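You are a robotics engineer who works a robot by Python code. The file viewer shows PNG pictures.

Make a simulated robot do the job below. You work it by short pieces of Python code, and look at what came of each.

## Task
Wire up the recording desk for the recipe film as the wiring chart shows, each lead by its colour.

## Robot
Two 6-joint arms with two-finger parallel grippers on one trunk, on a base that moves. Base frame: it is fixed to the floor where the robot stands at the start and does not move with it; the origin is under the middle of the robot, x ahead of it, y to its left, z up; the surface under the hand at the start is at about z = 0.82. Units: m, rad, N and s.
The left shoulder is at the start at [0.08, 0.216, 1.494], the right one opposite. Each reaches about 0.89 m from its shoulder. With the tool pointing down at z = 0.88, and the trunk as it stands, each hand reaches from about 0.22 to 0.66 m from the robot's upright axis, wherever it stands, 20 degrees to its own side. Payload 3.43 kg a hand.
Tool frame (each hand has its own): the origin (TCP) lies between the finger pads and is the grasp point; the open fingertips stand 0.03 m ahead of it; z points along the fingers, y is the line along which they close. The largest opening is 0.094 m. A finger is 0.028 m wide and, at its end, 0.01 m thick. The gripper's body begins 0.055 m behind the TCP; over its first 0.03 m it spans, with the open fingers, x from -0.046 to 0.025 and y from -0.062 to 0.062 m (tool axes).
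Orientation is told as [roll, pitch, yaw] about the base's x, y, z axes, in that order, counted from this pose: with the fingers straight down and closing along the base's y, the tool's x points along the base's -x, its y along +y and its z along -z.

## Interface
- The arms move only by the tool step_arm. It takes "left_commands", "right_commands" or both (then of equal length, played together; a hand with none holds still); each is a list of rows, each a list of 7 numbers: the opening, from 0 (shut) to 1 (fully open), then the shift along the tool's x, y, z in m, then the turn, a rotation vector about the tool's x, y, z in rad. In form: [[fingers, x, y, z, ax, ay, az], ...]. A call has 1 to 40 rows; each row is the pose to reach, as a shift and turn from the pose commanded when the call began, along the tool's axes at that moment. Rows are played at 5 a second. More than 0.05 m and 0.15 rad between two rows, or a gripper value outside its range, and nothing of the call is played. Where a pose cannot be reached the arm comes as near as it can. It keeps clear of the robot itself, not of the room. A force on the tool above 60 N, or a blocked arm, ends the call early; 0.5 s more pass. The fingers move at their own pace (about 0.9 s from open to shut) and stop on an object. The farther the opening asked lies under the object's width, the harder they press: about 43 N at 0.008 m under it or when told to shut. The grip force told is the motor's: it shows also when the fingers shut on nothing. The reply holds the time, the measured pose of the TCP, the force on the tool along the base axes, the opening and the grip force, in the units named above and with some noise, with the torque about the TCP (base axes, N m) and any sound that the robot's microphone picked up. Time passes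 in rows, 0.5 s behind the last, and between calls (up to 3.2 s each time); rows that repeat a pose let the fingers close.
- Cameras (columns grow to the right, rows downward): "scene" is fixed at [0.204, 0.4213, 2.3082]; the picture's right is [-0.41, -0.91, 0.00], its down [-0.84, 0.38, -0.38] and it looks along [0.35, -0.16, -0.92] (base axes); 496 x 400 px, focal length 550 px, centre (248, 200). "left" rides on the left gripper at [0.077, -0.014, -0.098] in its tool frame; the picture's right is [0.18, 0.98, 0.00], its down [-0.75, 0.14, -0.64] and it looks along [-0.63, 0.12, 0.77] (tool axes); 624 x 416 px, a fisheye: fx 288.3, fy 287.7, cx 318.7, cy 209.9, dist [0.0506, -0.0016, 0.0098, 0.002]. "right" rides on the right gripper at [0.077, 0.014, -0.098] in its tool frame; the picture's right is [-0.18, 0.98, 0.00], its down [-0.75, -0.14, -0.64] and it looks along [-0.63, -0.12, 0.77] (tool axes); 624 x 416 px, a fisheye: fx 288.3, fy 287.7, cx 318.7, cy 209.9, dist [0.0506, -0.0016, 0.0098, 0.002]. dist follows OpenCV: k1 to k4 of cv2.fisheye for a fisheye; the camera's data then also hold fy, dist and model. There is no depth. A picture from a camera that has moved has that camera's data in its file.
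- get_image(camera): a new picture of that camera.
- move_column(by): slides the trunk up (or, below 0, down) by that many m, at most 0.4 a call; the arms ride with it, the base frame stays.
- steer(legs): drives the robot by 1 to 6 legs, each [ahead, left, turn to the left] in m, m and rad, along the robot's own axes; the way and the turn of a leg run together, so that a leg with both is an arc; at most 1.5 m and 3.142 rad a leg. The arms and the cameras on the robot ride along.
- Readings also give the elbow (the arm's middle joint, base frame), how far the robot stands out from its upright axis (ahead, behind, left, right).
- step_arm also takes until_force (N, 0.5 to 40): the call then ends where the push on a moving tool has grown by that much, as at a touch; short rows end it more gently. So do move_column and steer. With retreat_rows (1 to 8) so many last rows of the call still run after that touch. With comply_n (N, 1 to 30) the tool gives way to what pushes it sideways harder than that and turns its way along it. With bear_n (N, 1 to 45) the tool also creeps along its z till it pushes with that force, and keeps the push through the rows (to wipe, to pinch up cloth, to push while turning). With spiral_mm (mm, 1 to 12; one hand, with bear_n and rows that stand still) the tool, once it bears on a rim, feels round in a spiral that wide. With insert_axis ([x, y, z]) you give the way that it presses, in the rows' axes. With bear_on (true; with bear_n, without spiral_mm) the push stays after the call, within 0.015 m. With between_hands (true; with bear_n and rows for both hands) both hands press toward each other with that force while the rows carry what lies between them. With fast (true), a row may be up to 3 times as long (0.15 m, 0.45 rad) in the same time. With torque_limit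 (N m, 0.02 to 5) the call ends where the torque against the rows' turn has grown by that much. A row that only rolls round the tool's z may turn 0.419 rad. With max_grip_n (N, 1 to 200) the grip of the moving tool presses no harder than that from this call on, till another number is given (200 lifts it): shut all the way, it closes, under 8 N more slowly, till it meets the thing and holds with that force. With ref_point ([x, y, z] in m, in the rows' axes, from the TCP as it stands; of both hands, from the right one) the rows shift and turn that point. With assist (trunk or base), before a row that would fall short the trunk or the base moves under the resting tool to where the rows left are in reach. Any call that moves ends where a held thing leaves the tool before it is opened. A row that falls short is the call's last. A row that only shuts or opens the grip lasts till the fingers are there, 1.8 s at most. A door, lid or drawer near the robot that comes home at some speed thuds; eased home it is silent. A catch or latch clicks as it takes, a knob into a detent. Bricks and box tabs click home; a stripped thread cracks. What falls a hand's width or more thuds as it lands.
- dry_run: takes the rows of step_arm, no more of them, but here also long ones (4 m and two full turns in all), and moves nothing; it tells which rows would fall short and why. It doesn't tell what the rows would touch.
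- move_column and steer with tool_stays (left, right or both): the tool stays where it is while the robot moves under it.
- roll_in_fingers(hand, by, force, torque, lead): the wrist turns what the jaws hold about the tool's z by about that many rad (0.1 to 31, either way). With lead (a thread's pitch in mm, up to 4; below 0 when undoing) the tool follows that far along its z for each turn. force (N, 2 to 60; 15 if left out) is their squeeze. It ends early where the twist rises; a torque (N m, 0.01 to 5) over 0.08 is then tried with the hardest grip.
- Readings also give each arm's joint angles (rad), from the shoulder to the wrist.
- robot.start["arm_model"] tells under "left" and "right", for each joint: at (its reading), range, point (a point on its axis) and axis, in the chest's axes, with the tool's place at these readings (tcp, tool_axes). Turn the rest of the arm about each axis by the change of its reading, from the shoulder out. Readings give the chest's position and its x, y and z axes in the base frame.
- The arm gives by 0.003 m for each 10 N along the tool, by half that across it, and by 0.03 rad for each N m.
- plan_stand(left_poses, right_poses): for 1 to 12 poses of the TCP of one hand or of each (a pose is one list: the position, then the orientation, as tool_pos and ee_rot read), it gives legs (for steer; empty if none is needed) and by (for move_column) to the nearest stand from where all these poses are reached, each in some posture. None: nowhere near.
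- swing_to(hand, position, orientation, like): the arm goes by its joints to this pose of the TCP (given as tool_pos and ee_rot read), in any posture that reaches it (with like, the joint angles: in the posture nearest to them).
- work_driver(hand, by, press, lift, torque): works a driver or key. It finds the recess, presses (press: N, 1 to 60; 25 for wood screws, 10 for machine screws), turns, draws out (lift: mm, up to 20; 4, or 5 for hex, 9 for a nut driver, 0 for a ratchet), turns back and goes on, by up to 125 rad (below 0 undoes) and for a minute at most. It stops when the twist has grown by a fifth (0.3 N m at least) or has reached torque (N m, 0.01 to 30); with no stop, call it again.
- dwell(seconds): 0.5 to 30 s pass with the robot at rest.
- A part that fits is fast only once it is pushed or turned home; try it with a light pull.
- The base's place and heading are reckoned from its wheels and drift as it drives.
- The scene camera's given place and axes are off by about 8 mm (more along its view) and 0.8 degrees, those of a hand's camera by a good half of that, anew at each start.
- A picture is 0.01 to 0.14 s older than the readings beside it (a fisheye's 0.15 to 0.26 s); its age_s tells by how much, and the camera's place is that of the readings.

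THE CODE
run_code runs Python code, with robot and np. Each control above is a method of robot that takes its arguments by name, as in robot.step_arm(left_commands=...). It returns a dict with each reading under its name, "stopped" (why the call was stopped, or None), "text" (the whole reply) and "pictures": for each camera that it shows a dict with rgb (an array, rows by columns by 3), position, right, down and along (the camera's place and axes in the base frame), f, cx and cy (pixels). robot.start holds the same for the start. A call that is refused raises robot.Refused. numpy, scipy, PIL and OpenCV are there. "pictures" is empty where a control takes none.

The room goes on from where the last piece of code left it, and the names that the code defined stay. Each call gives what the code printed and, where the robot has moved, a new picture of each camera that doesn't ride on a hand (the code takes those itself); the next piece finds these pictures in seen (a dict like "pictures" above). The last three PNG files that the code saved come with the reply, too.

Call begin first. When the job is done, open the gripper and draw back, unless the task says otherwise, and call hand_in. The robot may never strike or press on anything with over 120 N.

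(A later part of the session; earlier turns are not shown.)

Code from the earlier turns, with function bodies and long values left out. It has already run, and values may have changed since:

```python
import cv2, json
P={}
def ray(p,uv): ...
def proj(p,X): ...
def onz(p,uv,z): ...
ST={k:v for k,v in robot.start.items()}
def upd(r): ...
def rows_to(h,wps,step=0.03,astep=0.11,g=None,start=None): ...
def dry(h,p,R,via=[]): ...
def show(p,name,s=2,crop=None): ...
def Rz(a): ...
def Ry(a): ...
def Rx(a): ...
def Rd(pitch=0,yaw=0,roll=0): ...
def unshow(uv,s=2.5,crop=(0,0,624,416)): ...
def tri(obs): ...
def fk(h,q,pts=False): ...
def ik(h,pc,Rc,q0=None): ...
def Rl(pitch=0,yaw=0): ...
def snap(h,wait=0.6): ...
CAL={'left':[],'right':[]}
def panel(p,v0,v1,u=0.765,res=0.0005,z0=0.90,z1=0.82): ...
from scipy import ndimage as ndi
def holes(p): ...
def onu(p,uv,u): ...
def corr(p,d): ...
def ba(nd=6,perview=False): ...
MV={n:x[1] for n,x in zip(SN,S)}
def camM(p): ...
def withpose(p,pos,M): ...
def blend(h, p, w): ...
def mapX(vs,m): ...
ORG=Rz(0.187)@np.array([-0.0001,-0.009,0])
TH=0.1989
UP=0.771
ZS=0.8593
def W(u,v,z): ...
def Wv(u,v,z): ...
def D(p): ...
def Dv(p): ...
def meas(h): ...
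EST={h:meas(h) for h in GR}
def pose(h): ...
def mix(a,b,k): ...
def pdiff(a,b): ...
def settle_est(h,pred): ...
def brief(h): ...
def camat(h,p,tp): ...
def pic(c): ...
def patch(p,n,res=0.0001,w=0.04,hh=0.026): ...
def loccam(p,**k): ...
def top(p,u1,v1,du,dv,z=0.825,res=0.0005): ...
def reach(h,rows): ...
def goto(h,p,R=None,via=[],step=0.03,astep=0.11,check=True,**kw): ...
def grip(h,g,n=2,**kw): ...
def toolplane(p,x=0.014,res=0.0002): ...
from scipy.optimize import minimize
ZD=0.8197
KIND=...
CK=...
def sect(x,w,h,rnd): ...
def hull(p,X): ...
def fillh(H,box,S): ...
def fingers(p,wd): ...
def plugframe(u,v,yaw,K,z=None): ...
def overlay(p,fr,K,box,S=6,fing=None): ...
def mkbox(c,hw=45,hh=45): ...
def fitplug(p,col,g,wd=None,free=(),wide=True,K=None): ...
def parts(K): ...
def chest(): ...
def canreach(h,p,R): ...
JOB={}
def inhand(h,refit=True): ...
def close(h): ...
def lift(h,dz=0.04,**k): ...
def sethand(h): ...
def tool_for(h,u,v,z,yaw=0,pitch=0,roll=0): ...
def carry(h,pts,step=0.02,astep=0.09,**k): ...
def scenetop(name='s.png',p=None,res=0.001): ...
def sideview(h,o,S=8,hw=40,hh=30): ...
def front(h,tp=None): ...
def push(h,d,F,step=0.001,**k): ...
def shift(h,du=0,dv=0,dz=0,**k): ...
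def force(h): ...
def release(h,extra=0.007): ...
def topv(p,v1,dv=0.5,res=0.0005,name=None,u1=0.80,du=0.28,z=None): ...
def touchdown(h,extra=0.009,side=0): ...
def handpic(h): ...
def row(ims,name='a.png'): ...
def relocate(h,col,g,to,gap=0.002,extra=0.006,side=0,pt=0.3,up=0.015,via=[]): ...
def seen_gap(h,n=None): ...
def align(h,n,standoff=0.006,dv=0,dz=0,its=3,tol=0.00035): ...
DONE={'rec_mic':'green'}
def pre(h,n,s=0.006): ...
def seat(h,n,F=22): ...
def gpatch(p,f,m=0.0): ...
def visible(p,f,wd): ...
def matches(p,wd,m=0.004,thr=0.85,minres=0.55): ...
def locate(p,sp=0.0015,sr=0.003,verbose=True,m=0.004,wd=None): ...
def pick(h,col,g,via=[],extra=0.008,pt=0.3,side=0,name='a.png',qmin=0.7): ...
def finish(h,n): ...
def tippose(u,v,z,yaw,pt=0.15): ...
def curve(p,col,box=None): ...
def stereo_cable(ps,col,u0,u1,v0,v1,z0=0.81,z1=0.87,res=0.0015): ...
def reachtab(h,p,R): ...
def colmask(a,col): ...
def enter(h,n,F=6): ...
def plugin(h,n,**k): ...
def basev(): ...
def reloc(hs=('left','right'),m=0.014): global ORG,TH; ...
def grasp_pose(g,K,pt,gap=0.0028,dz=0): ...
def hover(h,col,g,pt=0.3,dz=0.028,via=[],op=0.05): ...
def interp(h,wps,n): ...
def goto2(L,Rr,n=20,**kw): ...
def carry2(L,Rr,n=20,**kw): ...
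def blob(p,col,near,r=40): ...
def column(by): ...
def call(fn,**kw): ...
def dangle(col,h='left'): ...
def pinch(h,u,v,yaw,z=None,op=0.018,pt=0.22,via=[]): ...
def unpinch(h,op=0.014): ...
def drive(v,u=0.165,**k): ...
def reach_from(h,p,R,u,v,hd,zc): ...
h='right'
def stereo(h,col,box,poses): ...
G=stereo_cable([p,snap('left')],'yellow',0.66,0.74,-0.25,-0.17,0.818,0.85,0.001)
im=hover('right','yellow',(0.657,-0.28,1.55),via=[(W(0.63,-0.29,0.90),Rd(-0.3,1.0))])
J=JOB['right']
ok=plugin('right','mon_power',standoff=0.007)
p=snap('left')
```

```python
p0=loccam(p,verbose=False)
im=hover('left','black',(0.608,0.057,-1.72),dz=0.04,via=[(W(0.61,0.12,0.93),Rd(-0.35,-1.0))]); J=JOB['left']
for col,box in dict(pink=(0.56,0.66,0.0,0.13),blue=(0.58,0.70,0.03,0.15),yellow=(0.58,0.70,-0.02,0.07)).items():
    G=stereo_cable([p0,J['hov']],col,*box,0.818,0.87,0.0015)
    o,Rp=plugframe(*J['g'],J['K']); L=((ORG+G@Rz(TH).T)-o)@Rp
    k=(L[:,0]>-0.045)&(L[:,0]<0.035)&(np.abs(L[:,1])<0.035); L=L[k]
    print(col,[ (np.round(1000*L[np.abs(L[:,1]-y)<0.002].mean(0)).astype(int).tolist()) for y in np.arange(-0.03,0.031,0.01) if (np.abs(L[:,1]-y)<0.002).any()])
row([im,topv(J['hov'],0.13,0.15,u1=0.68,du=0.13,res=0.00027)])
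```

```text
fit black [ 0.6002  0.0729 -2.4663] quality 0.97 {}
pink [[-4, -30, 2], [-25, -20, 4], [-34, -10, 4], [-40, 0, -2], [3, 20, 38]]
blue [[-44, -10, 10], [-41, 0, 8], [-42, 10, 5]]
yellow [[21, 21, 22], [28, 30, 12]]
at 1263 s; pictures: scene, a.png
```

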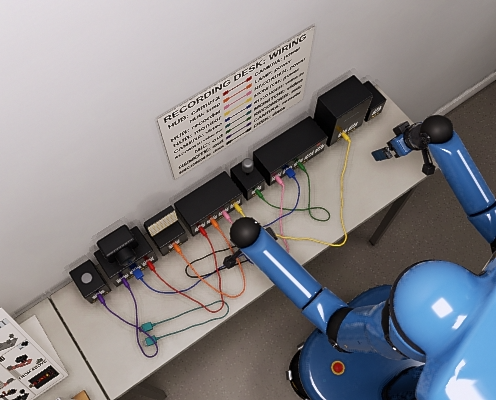

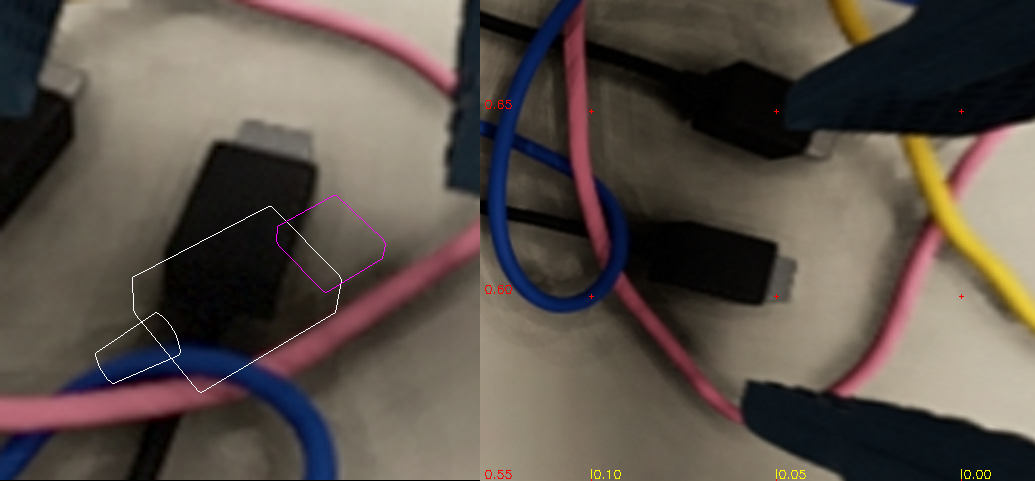

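```python
def fitedge(p,col,g,wd=None,wide=True,free=(),K=None):
    K=dict(KIND[CK[col]] if K is None else K)
    Lg=np.log(cv2.GaussianBlur(np.asarray(p['rgb']).astype(np.float32).mean(2),(0,0),0.7)+6)
    def sc(x):
        K2=dict(K)
        for i,k in enumerate(free): K2[k]=K[k]+x[3+i]/1000
        f=plugframe(g[0]+x[0]/1000,g[1]+x[1]/1000,g[2]+x[2]/50,K2)
        H=hull(p,f[0]+parts(K2)['body']@f[1].T); c=H.mean(0); S_=[];N=[]
        for a,b in zip(H,np.roll(H,-1,0)):
            l=np.linalg.norm(b-a)
            if l<3: continue
            n=np.array([(b-a)[1],-(b-a)[0]])/l; n*=np.sign(n@(a-c))
            t=np.linspace(0.05,0.95,12)[:,None]; S_.append(a+(b-a)*t); N.append(np.tile(np.r_[n,l/12],(12,1)))
        S_=np.vstack(S_);N=np.vstack(N)
        sm=lambda Q: ndi.map_coordinates(Lg,[Q[:,1],Q[:,0]],order=1,mode='nearest')
        d=np.clip(sm(S_+1.2*N[:,:2])-sm(S_-1.2*N[:,:2]),-0.3,1.0)
        return -(d*N[:,2]).sum(),N[:,2].sum()
    x=np.zeros(3+len(free))
    if wide:
        x[:3]=min((sc(np.r_[a,b,c,x[3:]])[0],a,b,c) for a in np.arange(-6,6.1,1.5) for b in np.arange(-6,6.1,1.5) for c in(-10,-5,0,5,10))[1:]
    for sz in(1,0.4):
        s=minimize(lambda x:sc(x)[0],x,method='Nelder-Mead',options=dict(initial_simplex=np.vstack([x,x+sz*np.eye(len(x))]),xatol=0.03,fatol=0.02,maxfev=400)); x=s.x
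    for i,k in enumerate(free): K[k]+=x[3+i]/1000
    out=(g[0]+x[0]/1000,g[1]+x[1]/1000,g[2]+x[2]/50); q=-s.fun/sc(x)[1]
    print('  edge fit',np.round(out,4),'contrast %.2f'%q,{k:round(float(K[k]),4) for k in free})
    fr=plugframe(*out,K)
    return out,overlay(p,fr,K,mkbox(proj(p,fr[0]-fr[1][:,0]*0.012)[0],60,60),4),min(1,q/0.3)
fitcolour=fitplug
def fitplug(p,col,*a,**k): return (fitedge if col=='black' else fitcolour)(p,col,*a,**k)
g,im,q=fitplug(J['hov'],'black',(0.608,0.057,-1.72))
g2,im2,q=fitplug(CAL['left'][13],'black',(0.6248,0.0932,-1.77),free=('L','w','h'))
g2,im3,q=fitplug(p0,'black',(0.646,0.043,-1.95),free=('L','w','h'))
row([im,im2,im3])
for col,box in dict(pink=(0.56,0.66,0.0,0.13),blue=(0.58,0.70,0.03,0.15),yellow=(0.58,0.70,-0.02,0.07)).items():
    G=stereo_cable([p0,J['hov']],col,*box,0.818,0.87,0.0015)
    o,Rp=plugframe(*g,J['K']); L=((ORG+G@Rz(TH).T)-o)@Rp
    k=(L[:,0]>-0.05)&(L[:,0]<0.06)&(np.abs(L[:,1])<0.035); L=L[k]
    for nm,kk in(('behind',L[:,0]<0),('ahead',L[:,0]>0)):
        print(col,nm,[ (np.round(1000*L[kk&(np.abs(L[:,1]-y)<0.002)].mean(0)).astype(int).tolist()) for y in np.arange(-0.03,0.031,0.01) if (kk&(np.abs(L[:,1]-y)<0.002)).any()])
```

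```text
edge fit [ 0.6069  0.056  -1.7992] contrast 0.78 {}
  edge fit [ 0.6325  0.0792 -1.8063] contrast 0.71 {'L': 0.0321, 'w': 0.0165, 'h': 0.0076}
  edge fit [ 0.6445  0.0447 -1.9782] contrast 0.87 {'L': 0.0245, 'w': 0.0152, 'h': 0.0132}
pink behind [[-12, -30, 2], [-26, -20, 4], [-35, -10, 3], [-46, 0, 5], [-49, 9, -1]]
pink ahead [[36, -20, -1], [40, -10, -1], [41, 0, -1], [41, 10, 1], [39, 20, 4], [41, 31, 7]]
blue behind [[-35, -30, 45], [-48, -19, 11], [-43, -10, 10], [-42, 0, 8], [-47, 10, 6]]
blue ahead []
yellow behind [[-15, 21, 44], [-3, 29, 31]]
yellow ahead [[59, 2, 15], [52, 10, 11], [47, 20, 4], [32, 30, 8]]
at 1263 s; pictures: a.png
```

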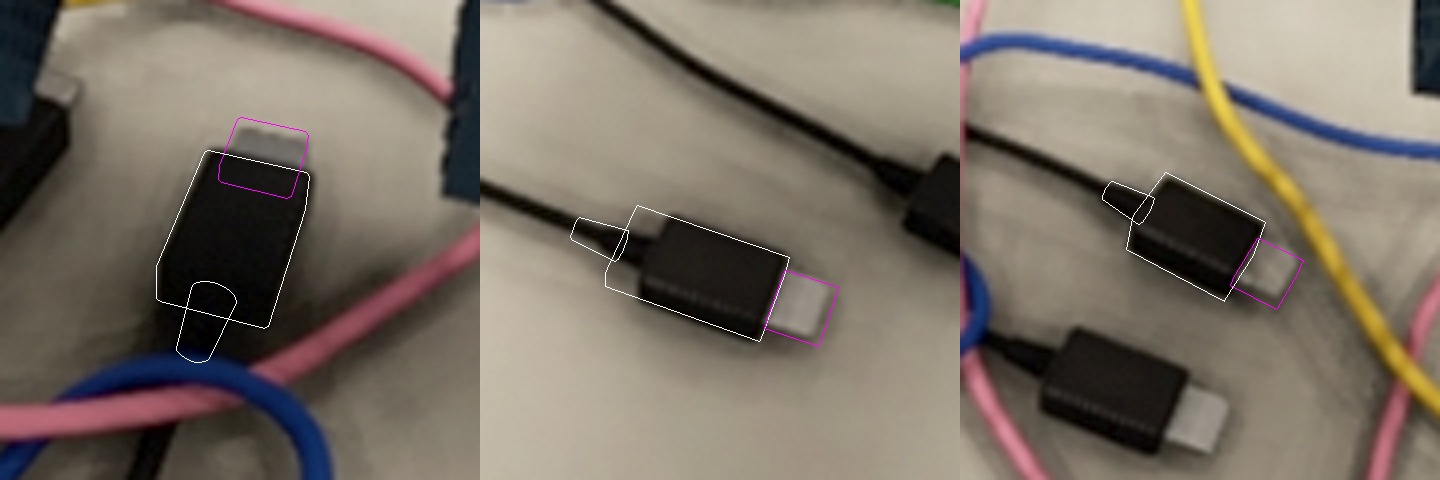

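```python
KIND['usb'].update(w=0.0165,h=0.0095,pin=0.010)
g,im,q=fitplug(J['hov'],'black',g,wide=False)
to=(g[0]+0.016*np.cos(g[2]),g[1]+0.016*np.sin(g[2]),g[2])
if relocate('left','black',g,to,gap=-0.009,extra=0.005,up=0.002):
    ok=pick('left','black',to,extra=0.005,pt=0.36)
```

```text
edge fit [ 0.6065  0.0561 -1.8218] contrast 0.79 {}
  dz 0.5
  closed: w 0.0168 gf 43.5 F [0.3, 0.9, 1.2] None
  edge fit [ 0.6013  0.0404 -1.8171] contrast 0.83 {}
  touchdown dz 4.1 mm F [0.1, 0.0, 1.2] touched
NOT PICKED 0.0217
at 1278 s; pictures: scene, a.png
```

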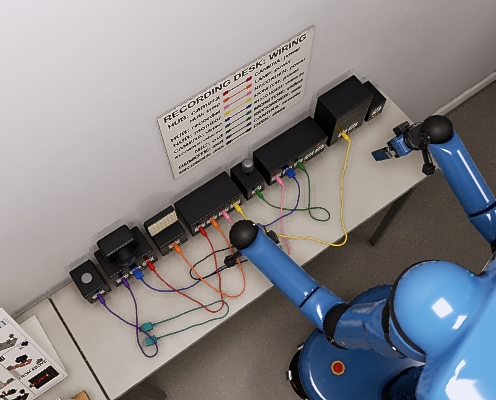

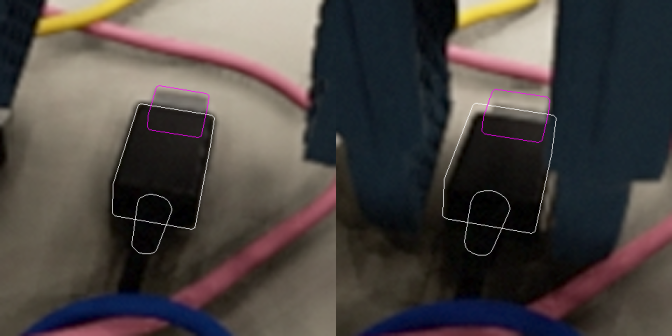

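```python
lift('left',0.02,verbose=False); g=JOB['left']['g']
to=(g[0]+0.008*np.cos(g[2])-0.004*np.sin(g[2]),g[1]+0.008*np.sin(g[2])+0.004*np.cos(g[2]),g[2]-0.05)
if relocate('left','black',g,to,gap=-0.009,extra=0.005,up=0.002):
    ok=pick('left','black',to,extra=0.004,pt=0.36,side=0.001)
```

```text
dz 0.5
  closed: w 0.0168 gf 43.5 F [0.4, -0.2, 1.1] None
  edge fit [ 0.6021  0.0307 -1.8667] contrast 0.84 {}
  touchdown dz 1.1 mm F [-0.5, -0.5, 1.0] touched
  closed: w 0.0167 gf 42.4 F [-0.7, 0.0, 0.9] None
picked 0.0167
at 1295 s; pictures: scene, a.png
```

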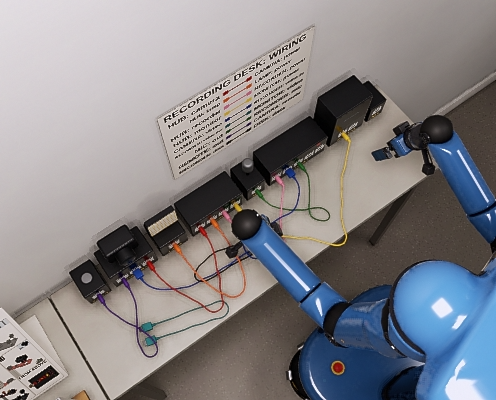

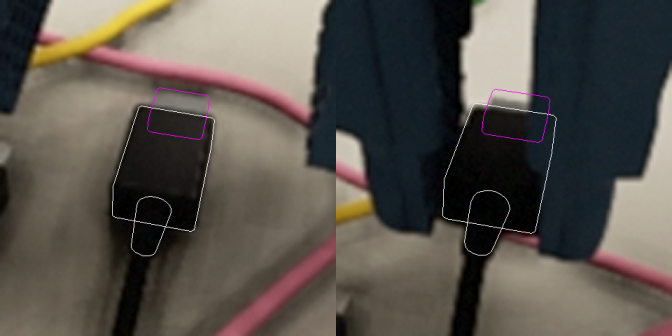

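```python
goto('right',W(0.60,-0.56,1.0),Rd(-0.45),verbose=False)
carry('left',[(0.605,-0.05,0.89,-1.6),(0.62,-0.22,0.91,-1.5)],step=0.015,until_force=3)
scenetop('b.png');
```

```text
left t 1308.5 uvz [ 0.6184 -0.1933  0.9381] rpy [ 0.001 -0.363 -1.496] F [ 0.3  0.5 -0.9] w 0.0167 gf 43.5 stop None {}
at 1309 s; pictures: scene, b.png
```

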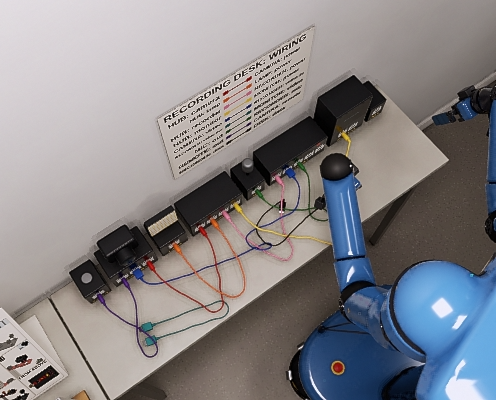

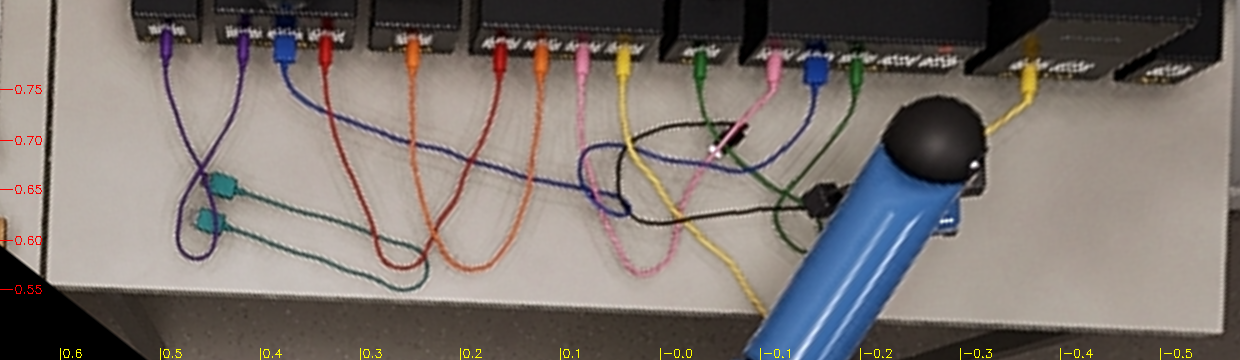

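```python
carry('left',[(0.66,-0.16,1.0,-0.9,-0.2),(0.70,-0.06,1.13,-0.2,-0.5)],step=0.015,until_force=3)
goto('right',W(0.60,-0.17,0.93),Rd(-0.5,1.25),via=[(W(0.60,-0.35,0.97),Rd(-0.5,0.8))],verbose=False)
p=snap('right'); show(p,'a.png',2.2,crop=(140,30,480,250))
```

```text
left t 1319.2 uvz [ 0.6668 -0.0523  1.1423] rpy [ 0.    -0.861 -0.201] F [-0.3 -1.2  0.6] w 0.0167 gf 43.3 stop None {}
at 1323 s; pictures: scene, a.png
```

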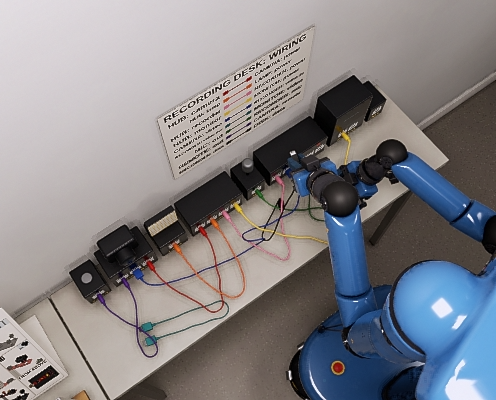

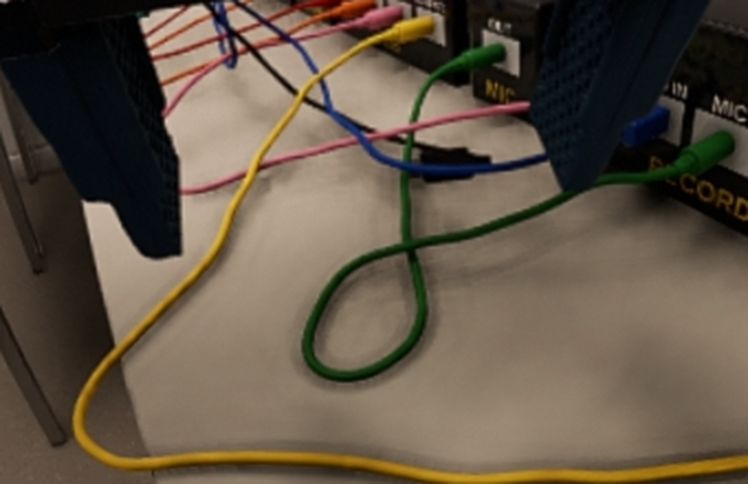

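```python
goto('right',W(0.57,-0.14,0.98),Rd(-0.65,1.0),verbose=False)
p=snap('right'); show(p,'a.png',3,crop=(200,60,460,250)); print(force('left'))
```

```text
[ 0.3  0.9 -0.3]
at 1326 s; pictures: scene, a.png
```

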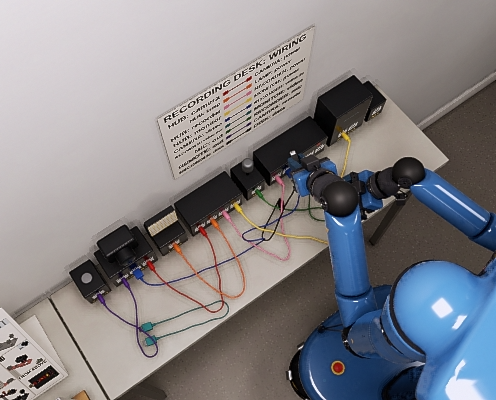

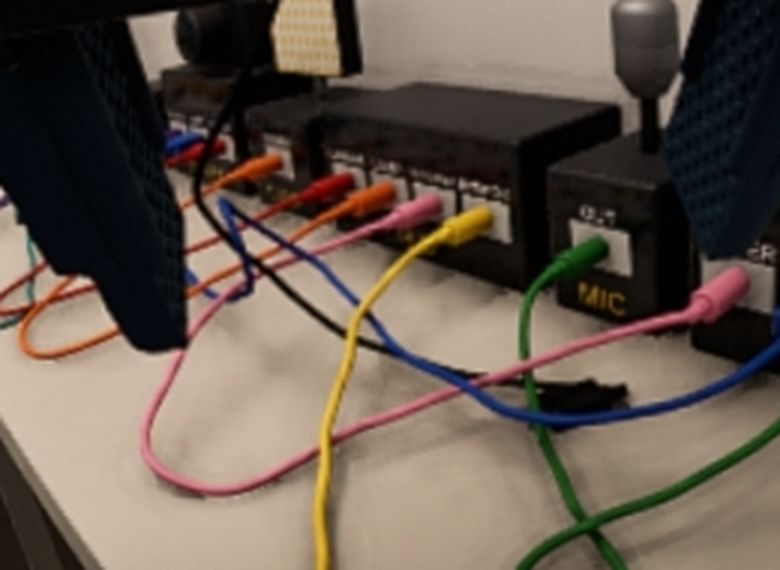

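```python
ims=[]
for x in[(0.71,-0.04,1.22,-0.1,-0.65),(0.715,-0.04,1.30,0,-0.75)]:
    carry('left',[x],step=0.015,until_force=2.5)
    p=snap('right'); ims.append(overlay(p,None,None,(240,80,440,270),3))
    if ST['stopped']: break
row(ims)
```

```text
left t 1330.2 uvz [ 0.671  -0.0347  1.2266] rpy [ 0.007 -1.007 -0.105] F [-0.7  0.1  0. ] w 0.0167 gf 43.2 stop None {}
left t 1334.4 uvz [ 0.6777 -0.0404  1.3033] rpy [-0.011 -1.106  0.01 ] F [-0.3  0.3  0.1] w 0.0167 gf 42.5 stop None {}
at 1335 s; pictures: scene, a.png
```

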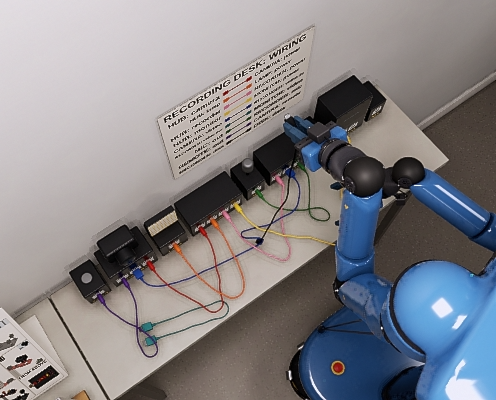

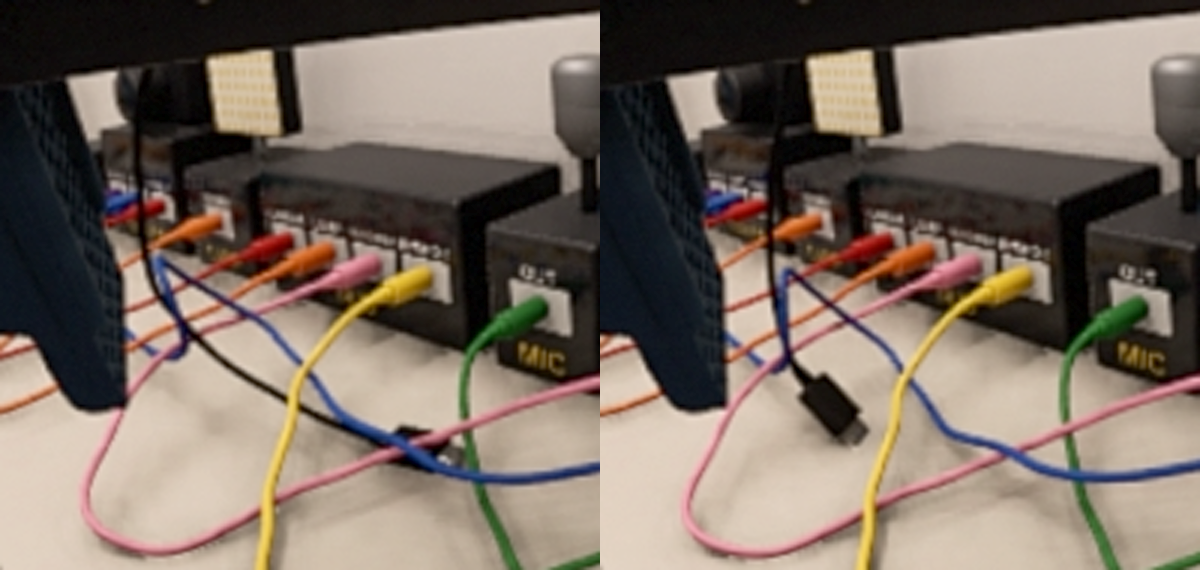

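```python
ims=[]
for x in[(0.715,-0.03,1.37,0,-0.8),(0.715,-0.03,1.45,0,-0.85)]:
    carry('left',[x],step=0.015,until_force=2.5)
    st=ST['stopped']; p=snap('right'); ims.append(overlay(p,None,None,(250,80,440,270),2))
    if st: break
row(ims)
```

```text
left t 1338.5 uvz [ 0.6779 -0.0311  1.3714] rpy [-0.005 -1.157  0.009] F [ 0.   0.  -0.3] w 0.0167 gf 43.2 stop None {}
Traceback (most recent call last):
  File "code115", line 4, in <module>
    carry('left',[x],step=0.015,until_force=2.5)
    ~~~~~^^^^^^^^^^^^^^^^^^^^^^^^^^^^^^^^^^^^^^^
  File "code25", line 12, in carry
    return goto(h,*L[-1],via=L[:-1],step=step,astep=astep,**k)
  File "code19", line 11, in goto
    if not ok: raise RuntimeError(t)
               ^^^^^^^^^^^^^^^^^^^^^
RuntimeError: left hand would fall short: row 3 (row 3: joint 3, 5 at its end (1 is at the shoulder); short by 0.019 m and 0.0 rad; no clear posture reaches the last pose from here; it does with the base 0.0 m ahead and 0.1 to the left; it does with the tool turned by [0.087, 0.017, 0.244] rad about the base axes; with assist the robot looks for a place from which the rows are in reach)
at 1340 s; pictures: scene
```

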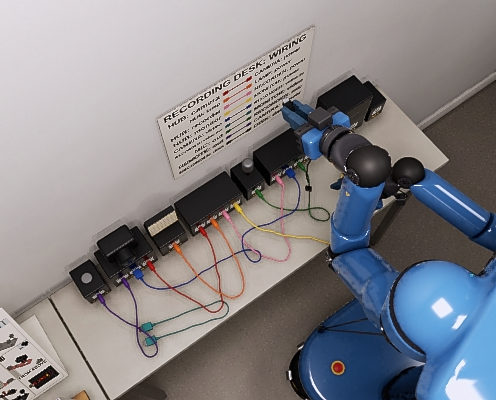

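```python
print(ST['trunk travel left (down, up)']); column(0.06)
goto('right',W(0.58,-0.24,1.0),Rd(-0.65,0.95),verbose=False); robot.dwell(seconds=6)
p=snap('right'); show(p,'a.png',2,crop=(170,60,500,280)); print(front('left'))
```

```text
[-0.776, 0.064]
[ 0.7171 -0.03    1.4293]
at 1354 s; pictures: scene, a.png
```

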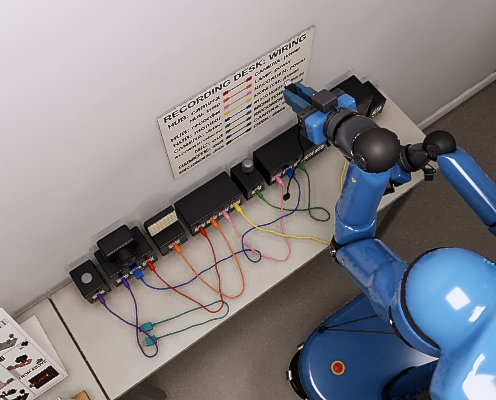

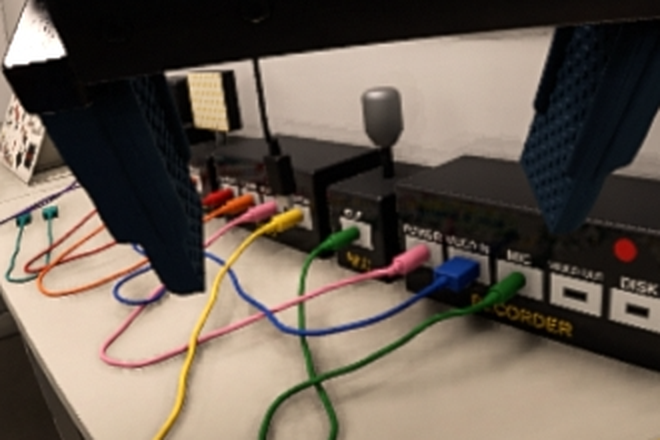

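```python
b=basev()[1]
goto('right',W(0.66,b-0.33,1.0),Rd(-0.5,0.5),verbose=False)
drive(-0.37,u=0.12)
goto('right',W(0.62,-0.64,0.95),Rd(-0.5,1.1),verbose=False); reloc(('right',))
carry('left',[(0.71,-0.36,1.42,0,-0.8),(0.70,-0.48,1.37,0,-0.8)],step=0.008,verbose=False); robot.dwell(seconds=12)
p=snap('right'); c=proj(p,W(0.665,-0.48,0.87))[0]; bx=mkbox(c,80,70); row([overlay(p,None,None,bx,3)]); print(bx)
```

```text
base [ 0.1224 -0.3652  0.    ] heading off -0.001 None
reloc: too few labels 1
(281, 117, 441, 257)
at 1384 s; pictures: scene, a.png
```

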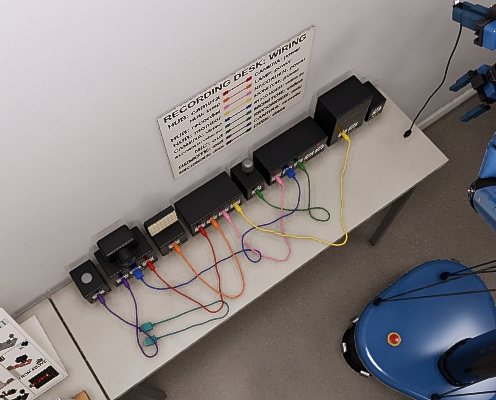

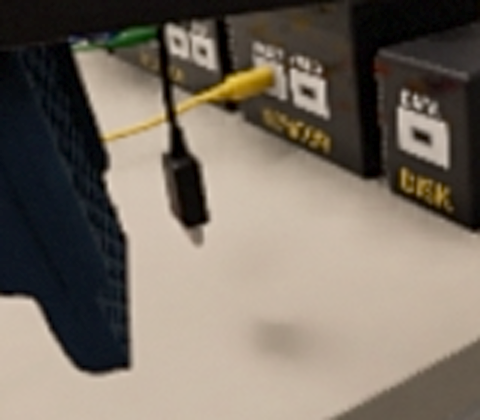

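```python
uv=unshow((197,243),3,bx)[0]; d=D(p['position']); r_=Dv(ray(p,uv)[0]); tip=d+r_*(-0.48-d[1])/r_[1]; print(tip)
z0=1.37-(tip[2]-ZD)+0.004; u0=0.70+(0.655-tip[0]); print(z0,u0)
if 1.28<z0<1.37 and 0.66<u0<0.74:
    carry('left',[(u0,-0.485,z0,0,-0.8)],step=0.004,verbose=False)
    carry('left',[(u0,-0.43,z0-0.017,0,-0.8),(u0,-0.38,z0-0.052,0,-0.75)],step=0.005,verbose=False)
    p=snap('right')
    carry('left',[(u0,-0.30,z0-0.11,0,-0.65),(u0,-0.22,z0-0.18,-0.1,-0.5),(u0,-0.17,z0-0.25,-0.2,-0.45)],step=0.008,verbose=False)
    p2=snap('right'); bx=(300,100,480,240)
    row([overlay(q,None,None,bx,3) for q in(p,p2)])
```

```text
[ 0.6474 -0.48    0.8615]
1.3321703336593647 0.7076445597741279
at 1401 s; pictures: scene, a.png
```

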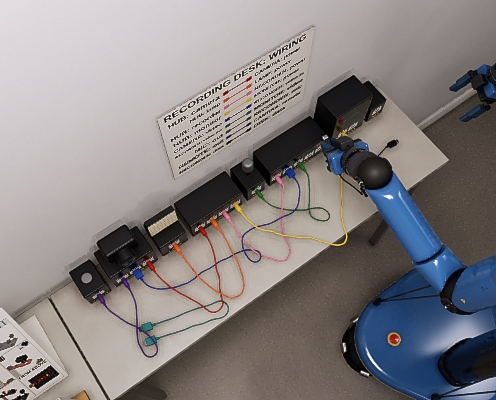

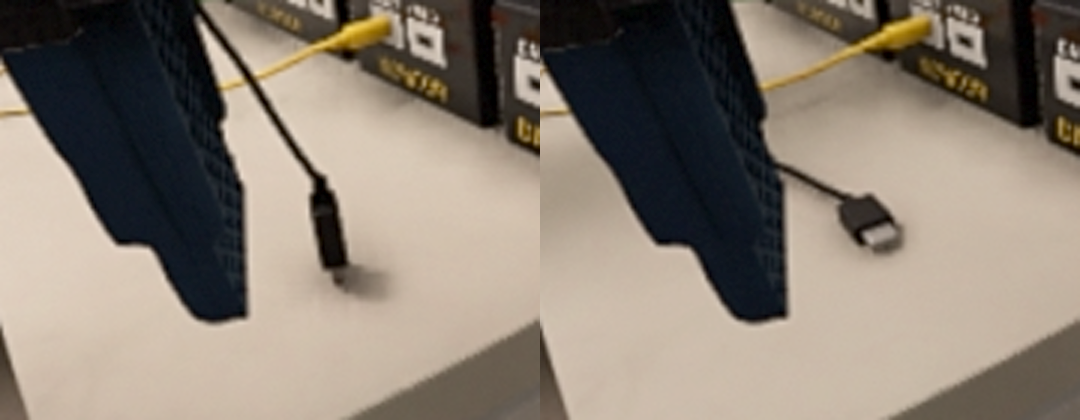

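```python
goto('right',W(0.62,-0.60,1.02),Rd(-0.45,0.3),verbose=False)
carry('left',[(u0,-0.15,z0-0.22,-0.2,-0.45)],step=0.008,verbose=False)
column(-0.06)
goto('right',W(0.62,-0.42,0.95),Rd(-0.33,0.0),verbose=False); reloc(('right',))
p=snap('right'); topv(p,-0.2,0.36,name='b.png',u1=0.76,du=0.19,res=0.0006,z=ZD+0.005); print(front('left'))
```

```text
reloc 8 labels; shift mm [-1.8  4.3] yaw 0.0028 res 0.09
  reloc 7 labels; shift mm [0.1 0. ] yaw -0.0001 res 0.08
[ 0.7087 -0.1528  1.0526]
at 1409 s; pictures: scene, b.png
```

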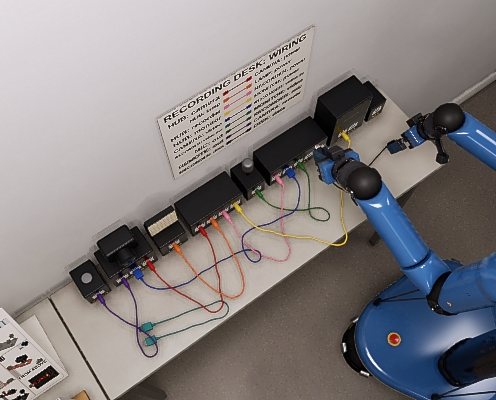

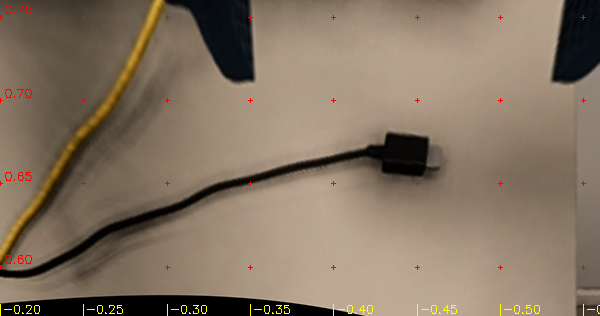

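```python
ok=pick('right','black',(0.665,-0.455,-1.63),via=[(W(0.65,-0.43,0.91),Rd(-0.36,-1.1))],pt=0.38)
if ok:
    carry2([(0.71,-0.20,1.02,0,-0.3),(0.71,-0.22,0.97,0,-0.1)],[(0.69,-0.46,0.87,-0.8),(0.72,-0.46,0.865,0)],n=20)
    carry('right',[pre('right','disk',0.007)],step=0.012,verbose=False)
    ok=plugin('right','disk',standoff=0.007)
```

```text
edge fit [ 0.6663 -0.4546 -1.6614] contrast 0.86 {}
  touchdown dz -0.3 mm F [-1.0, 0.1, 1.1] touched
  closed: w 0.0171 gf 43.4 F [1.2, 0.7, 0.7] None
picked 0.0167
  align 3 holes, err [ 0.   0.8 -1.   0.6  4.  -0.5]
  align 3 holes, err [-0.7  0.5 -0.3 -0.1  3.1  1. ]
  align 3 holes, err [-0.1  0.7  0.4  1.7 -4.8  2. ]
  align 3 holes, err [ 0.2  0.6  0.6  1.7 -4.8  1.9]
  push: gap 7.8 mm F [-1.5 -1.6 -0.2] M [-0.    0.02 -0.02] stopped []
  seen: gap 7.4 side -0.1 up 0.1 (3 holes) F [-0.7 -2.4 -2.7]
  HEARD snap
  push: gap 1.0 mm F [-5.7  0.3 -1.4] M [ 0.04  0.17 -0.02] stopped ['heard: snap']
  seen: gap 1.8 side 0.1 up 0.4 (3 holes) F [-6.3  1.7 -1.1]
  heard snap F now -2.1
NOT SEATED
at 1442 s; pictures: scene, a.png
```

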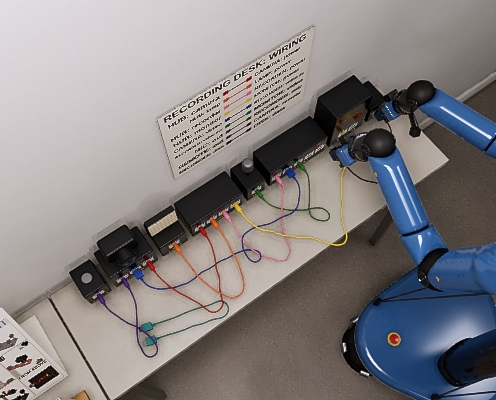

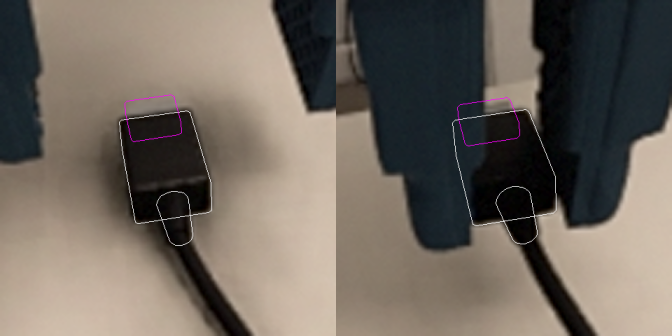

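```python
h='right'
push(h,0.014,22); seen_gap(h,'disk')
for i in range(7):
    F=force(h)
    if F[0]>1.8: break
    shift(h,-0.0008 if F[0]>-3 else -0.002)
print('pull',F); seen_gap(h,'disk'); shift(h,0.001)
release(h); DONE['disk']='black'
def inspect(h,n,side,S=7):
    """look along the panel at a seated plug"""
    goto(h,W(0.70,MV[n]-side*0.075,0.905),Rd(-0.45,side*1.05),g=1.0,verbose=False,via=[(W(0.66,MV[n]-side*0.04,0.95),Rd(-0.42,side*0.5))])
    p=snap(h); q=loccam(p,verbose=False); K=KIND[CK[DONE[n]]]; fr=(W(UP,MV[n],ZS),Rz(TH)); box=mkbox(proj(q,W(UP-0.012,MV[n],ZS))[0],34,24)
    return np.hstack([overlay(q,None,K,box,S),overlay(q,fr,K,box,S)])
row([inspect('right','disk',1)])
```

```text
push: gap 1.0 mm F [-7.8 -0.4  0.1] M [ 0.03  0.18 -0.02] stopped []
  seen: gap 1.2 side 0.2 up 0.1 (3 holes) F [-8.6  0.4  0.6]
pull [ 3.7  2.9 -1.8]
  seen: gap 1.2 side 0.3 up 0.1 (3 holes) F [ 3.8  3.8 -3.1]
  released F [0.7, 0.0, 0.3] None None
at 1457 s; pictures: scene, a.png
```

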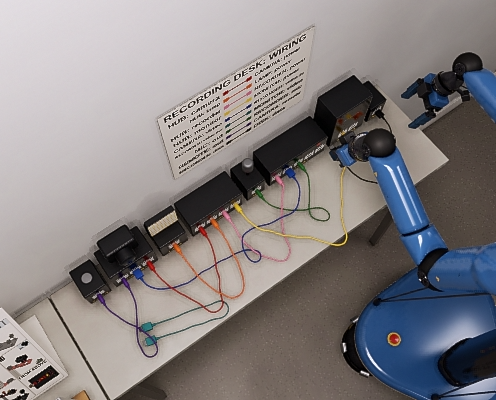

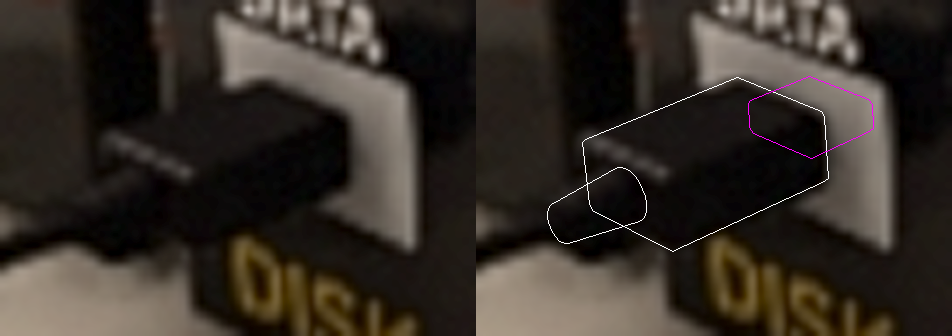

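```python
def seat(h,n,F=22):
    g,tp,k=seen_gap(h)
    if k: EST[h]=tp
    push(h,g+0.013,F); heard=ST.get('heard') or JOB[h].get('snap'); g,tp,k=seen_gap(h,n); JOB[h]['snap']=heard
    for i in range(3):
        Fu=force(h)[0]
        if Fu<-3: shift(h,(Fu+1.0)*0.00045)
        else: break
    if k: EST[h]=mix(tp,meas(h),0.3)
    print('  heard',heard,'F now',Fu)
    return bool(heard) and g<0.002
goto('right',W(0.62,-0.52,0.98),Rd(-0.4),via=[(W(0.66,-0.54,0.97),Rd(-0.42,0.6))],verbose=False)
print(reachtab('left',*tool_for('left',0.785,MV['rec_disk'],ZS)))
carry('left',[(0.73,MV['rec_disk'],0.89,0),pre('left','rec_disk',0.007)],step=0.012,verbose=False)
ok=plugin('left','rec_disk',standoff=0.007)
if ok: goto('left',W(0.62,-0.14,0.99),Rd(-0.4),g=1.0,verbose=False)
```

```text
[(0.05, 0.88), (0, 0.82), (-0.05, 0.66), (-0.1, 0.51)]
  align 6 holes, err [ 1.7  1.4  0.6  5.1 -2.7  3.6]
  align 6 holes, err [-0.3 -0.1 -0.8 -1.9  0.1 -4.9]
  align 6 holes, err [ 0.  -0.1  0.4 -2.3  0.1  3.7]
  align 6 holes, err [-0.  -0.1  0.3 -2.2  0.2  3.6]
  push: gap 5.0 mm F [-0.4  0.4 -0.9] M [-0.   -0.01  0.04] stopped []
  seen: gap 5.7 side 0.5 up 0.2 (7 holes) F [0.1 0.1 0. ]
  HEARD snap
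  push: gap -1.2 mm F [-5.   0.4  2.7] M [-0.02  0.06  0.01] stopped ['heard: snap']
  seen: gap -0.1 side 0.2 up 0.2 (7 holes) F [-7.2  0.8  4.2]
  heard snap F now -1.0
  released F [-0.4, 0.6, -0.9] None None
DONE rec_disk black
at 1482 s; pictures: scene
```

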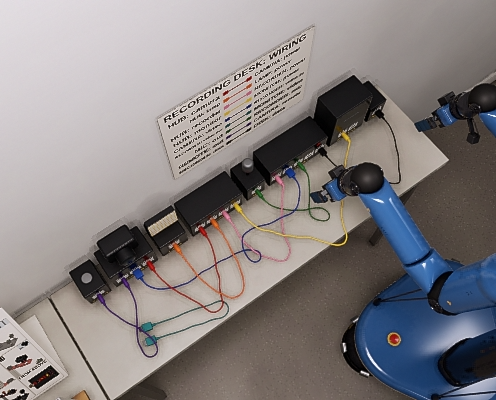

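```python
b=basev()[1]
goto2([(W(0.58,b+0.27,0.99),Rd(-0.42))],[(W(0.58,b-0.05,0.99),Rd(-0.42))],n=8)
drive(0.17,u=0.165); reloc(m=0.018)
goto('left',W(0.575,0.41,0.95),Rd(-0.3),verbose=False)
p=snap('left'); P['t1']=p; topv(p,0.60,0.44,name='b.png',u1=0.72,du=0.2,res=0.0005,z=ZD+0.004);
```

```text
base [0.1655 0.1717 0.    ] heading off -0.0016 None
  reloc 15 labels; shift mm [-2.5  2.5] yaw 0.0066 res 0.23
  reloc 16 labels; shift mm [ 0. -0.] yaw -0.0 res 0.23
at 1491 s; pictures: scene, b.png
```

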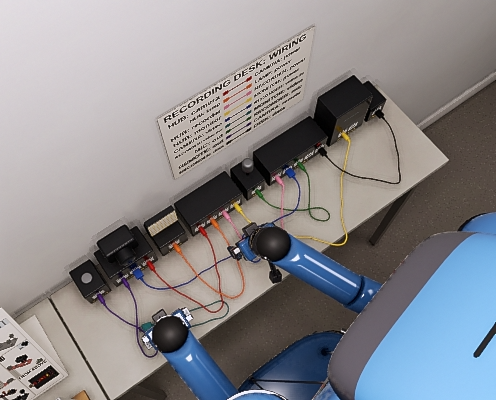

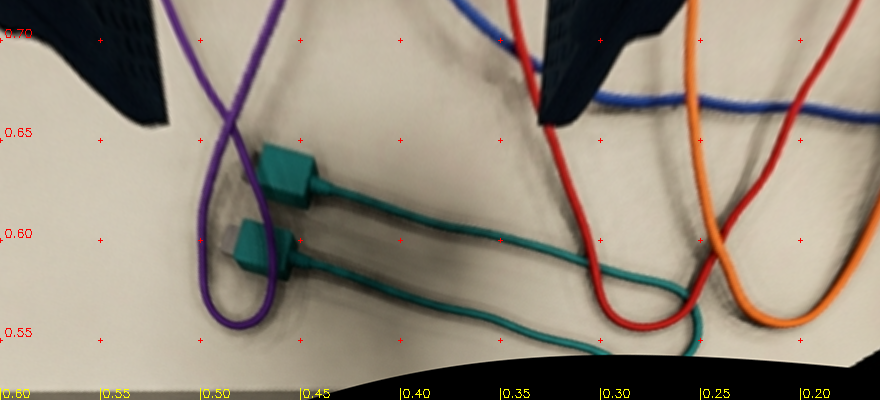

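```python
h='left'
goto('right',W(0.62,0.02,0.99),Rd(-0.42),verbose=False)
if pinch(h,0.6135,0.40,1.29,op=0.016,via=[(W(0.60,0.39,0.90),Rd(-0.28,1.0))]):
    goto(h,*tippose(0.626,0.358,ZD+0.002,1.35,0.22),step=0.004,astep=0.03,verbose=False,until_force=3)
unpinch(h)
goto(h,W(0.575,0.40,0.94),Rd(-0.3,0.5),g=1.0,verbose=False)
p=snap('left'); topv(p,0.56,0.36,name='b.png',u1=0.72,du=0.2,res=0.0005,z=ZD+0.003);
```

```text
pinch w 0.0032 tip z -0.0007
at 1509 s; pictures: scene, b.png
```

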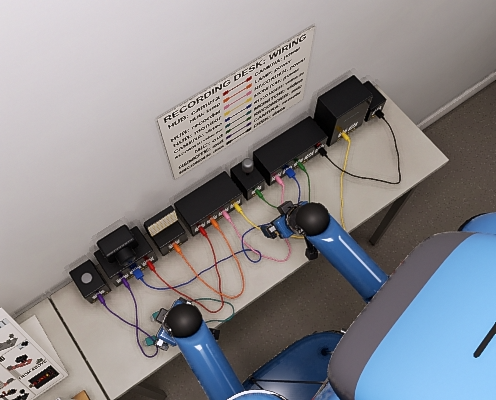

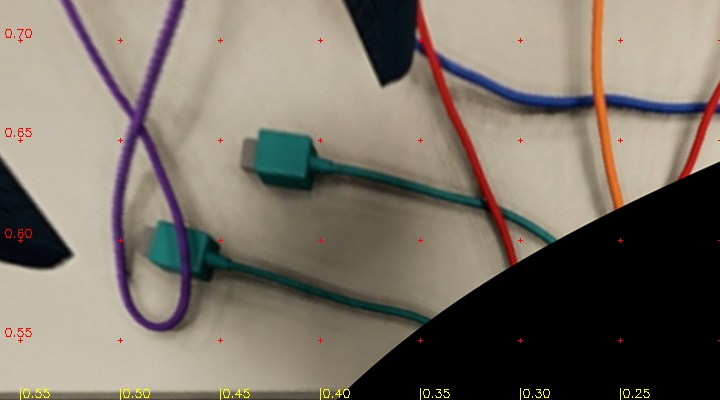

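```python
h='left'
if pinch(h,0.574,0.40,1.25,op=0.016,via=[(W(0.575,0.39,0.90),Rd(-0.28,1.0))]):
    goto(h,*tippose(0.573,0.345,ZD+0.002,1.35,0.22),step=0.004,astep=0.03,verbose=False,until_force=3)
unpinch(h)
goto(h,W(0.565,0.37,0.95),Rd(-0.3,0.0),g=1.0,verbose=False)
p=snap('left'); topv(p,0.56,0.42,name='b.png',u1=0.72,du=0.21,res=0.0005,z=ZD+0.005);
```

```text
left t 1514.8 uvz [0.572  0.3922 0.8522] rpy [ 0.002 -0.222  1.255] F [-0.1 -0.1  1.6] w 0.0156 gf 0.1 stop stopped in row 12 (left hand): the force on the tool changed by as much as was asked; the commanded pose now lies on the row's line, as far along as the tool got {}
  pinch w 0.0029 tip z 0.0002
at 1527 s; pictures: scene, b.png
```

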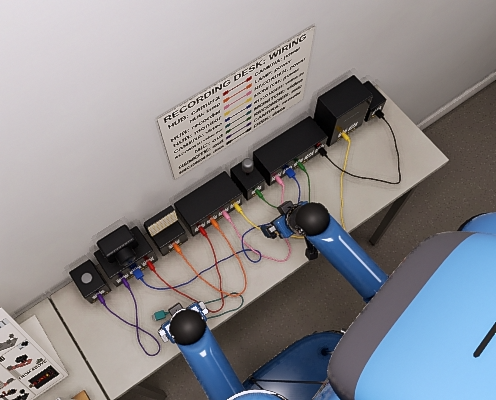

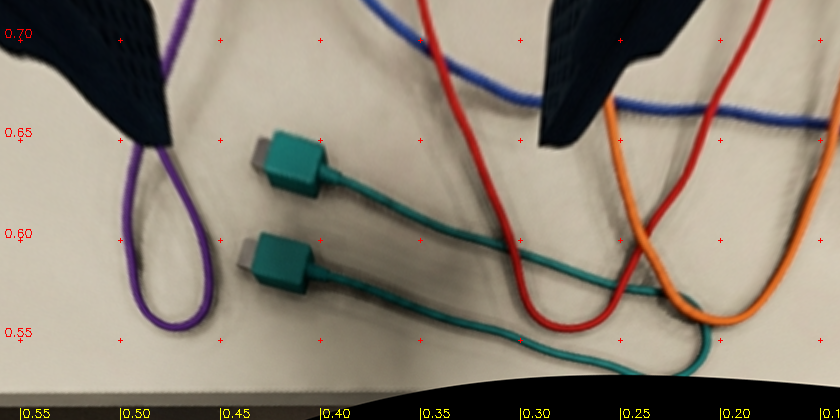

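```python
goto('left',W(0.66,0.56,1.12),Rd(-0.8,0.0),via=[(W(0.62,0.50,1.02),Rd(-0.55))],verbose=False)
print(reachtab('right',*grasp_pose((0.591,0.431,1.38),KIND['hdmi'],0.38)))
ok=pick('right','teal',(0.591,0.431,1.38),via=[(W(0.60,0.25,0.96),Rd(-0.42,0.9)),(W(0.585,0.38,0.91),Rd(-0.38,1.35))],pt=0.38)
if ok:
    carry('right',[(0.59,0.37,0.95,1.0,-0.15),(0.61,0.24,1.02,0.4,-0.35),(0.63,0.14,1.04,0.1,-0.35)],verbose=False)
    goto('left',W(0.60,0.41,0.96),Rd(-0.32,0.0),via=[(W(0.63,0.48,1.03),Rd(-0.55))],verbose=False)
    p=snap('left'); topv(p,0.56,0.42,name='b.png',u1=0.72,du=0.18,res=0.0006,z=ZD+0.005)
```

```text
[(0.05, 0.59), (0, 0.93), (-0.05, 0.75), (-0.1, 0.59)]
  fit teal [0.5914 0.4309 1.2989] quality 0.87 {}
  fit teal [0.5915 0.431  1.2867] quality 0.84 {}
  touchdown dz 0.5 mm F [-0.2, -0.3, 1.1] touched
  closed: w 0.0196 gf 43.4 F [-1.0, -0.8, 1.3] None
picked 0.0196
at 1549 s; pictures: scene, a.png, b.png
```

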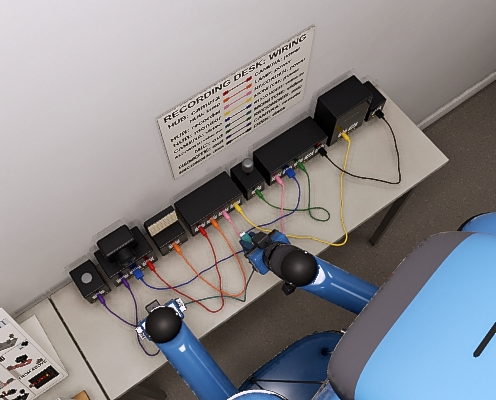

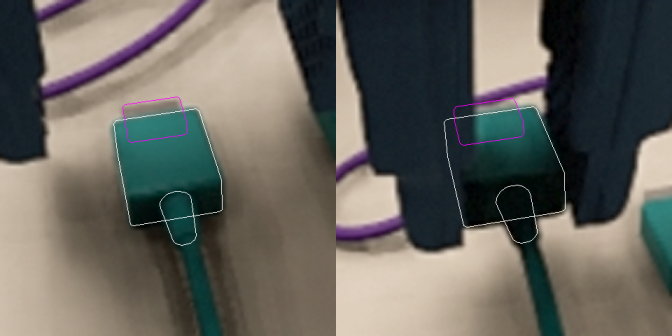

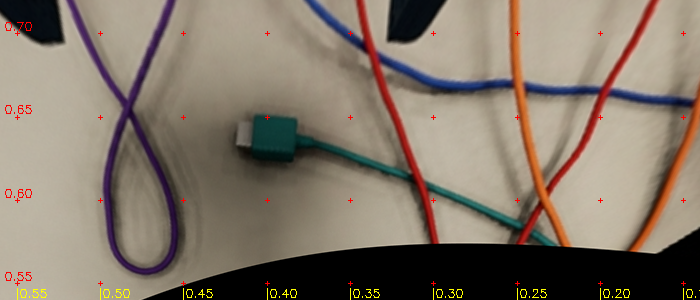

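```python
ok=pick('left','teal',(0.638,0.408,1.5),via=[(W(0.62,0.39,0.91),Rd(-0.3,1.1))])
if ok:
    carry('left',[(0.58,0.43,0.88,1.0),(0.545,0.43,0.90,0.6,-0.05)],step=0.012,until_force=3)
    carry2([(0.56,0.42,1.0,0.3,-0.3),(0.63,0.40,1.10,0.1,-0.5)],[(0.61,0.14,1.07,0.1,-0.45),(0.64,0.14,1.12,0,-0.5)],n=20,until_force=3)
    scenetop('b.png')
```

```text
fit teal [0.6375 0.4085 1.4757] quality 0.94 {}
  touchdown dz 1.0 mm F [-0.7, 0.0, 0.9] touched
  closed: w 0.0197 gf 42.8 F [0.1, -0.6, 1.4] None
picked 0.0197
left t 1565.9 uvz [0.5226 0.4168 0.9259] rpy [ 0.003 -0.35   0.603] F [-0.3  0.6  0.3] w 0.0196 gf 43.4 stop None {}
at 1575 s; pictures: scene, a.png, b.png
```

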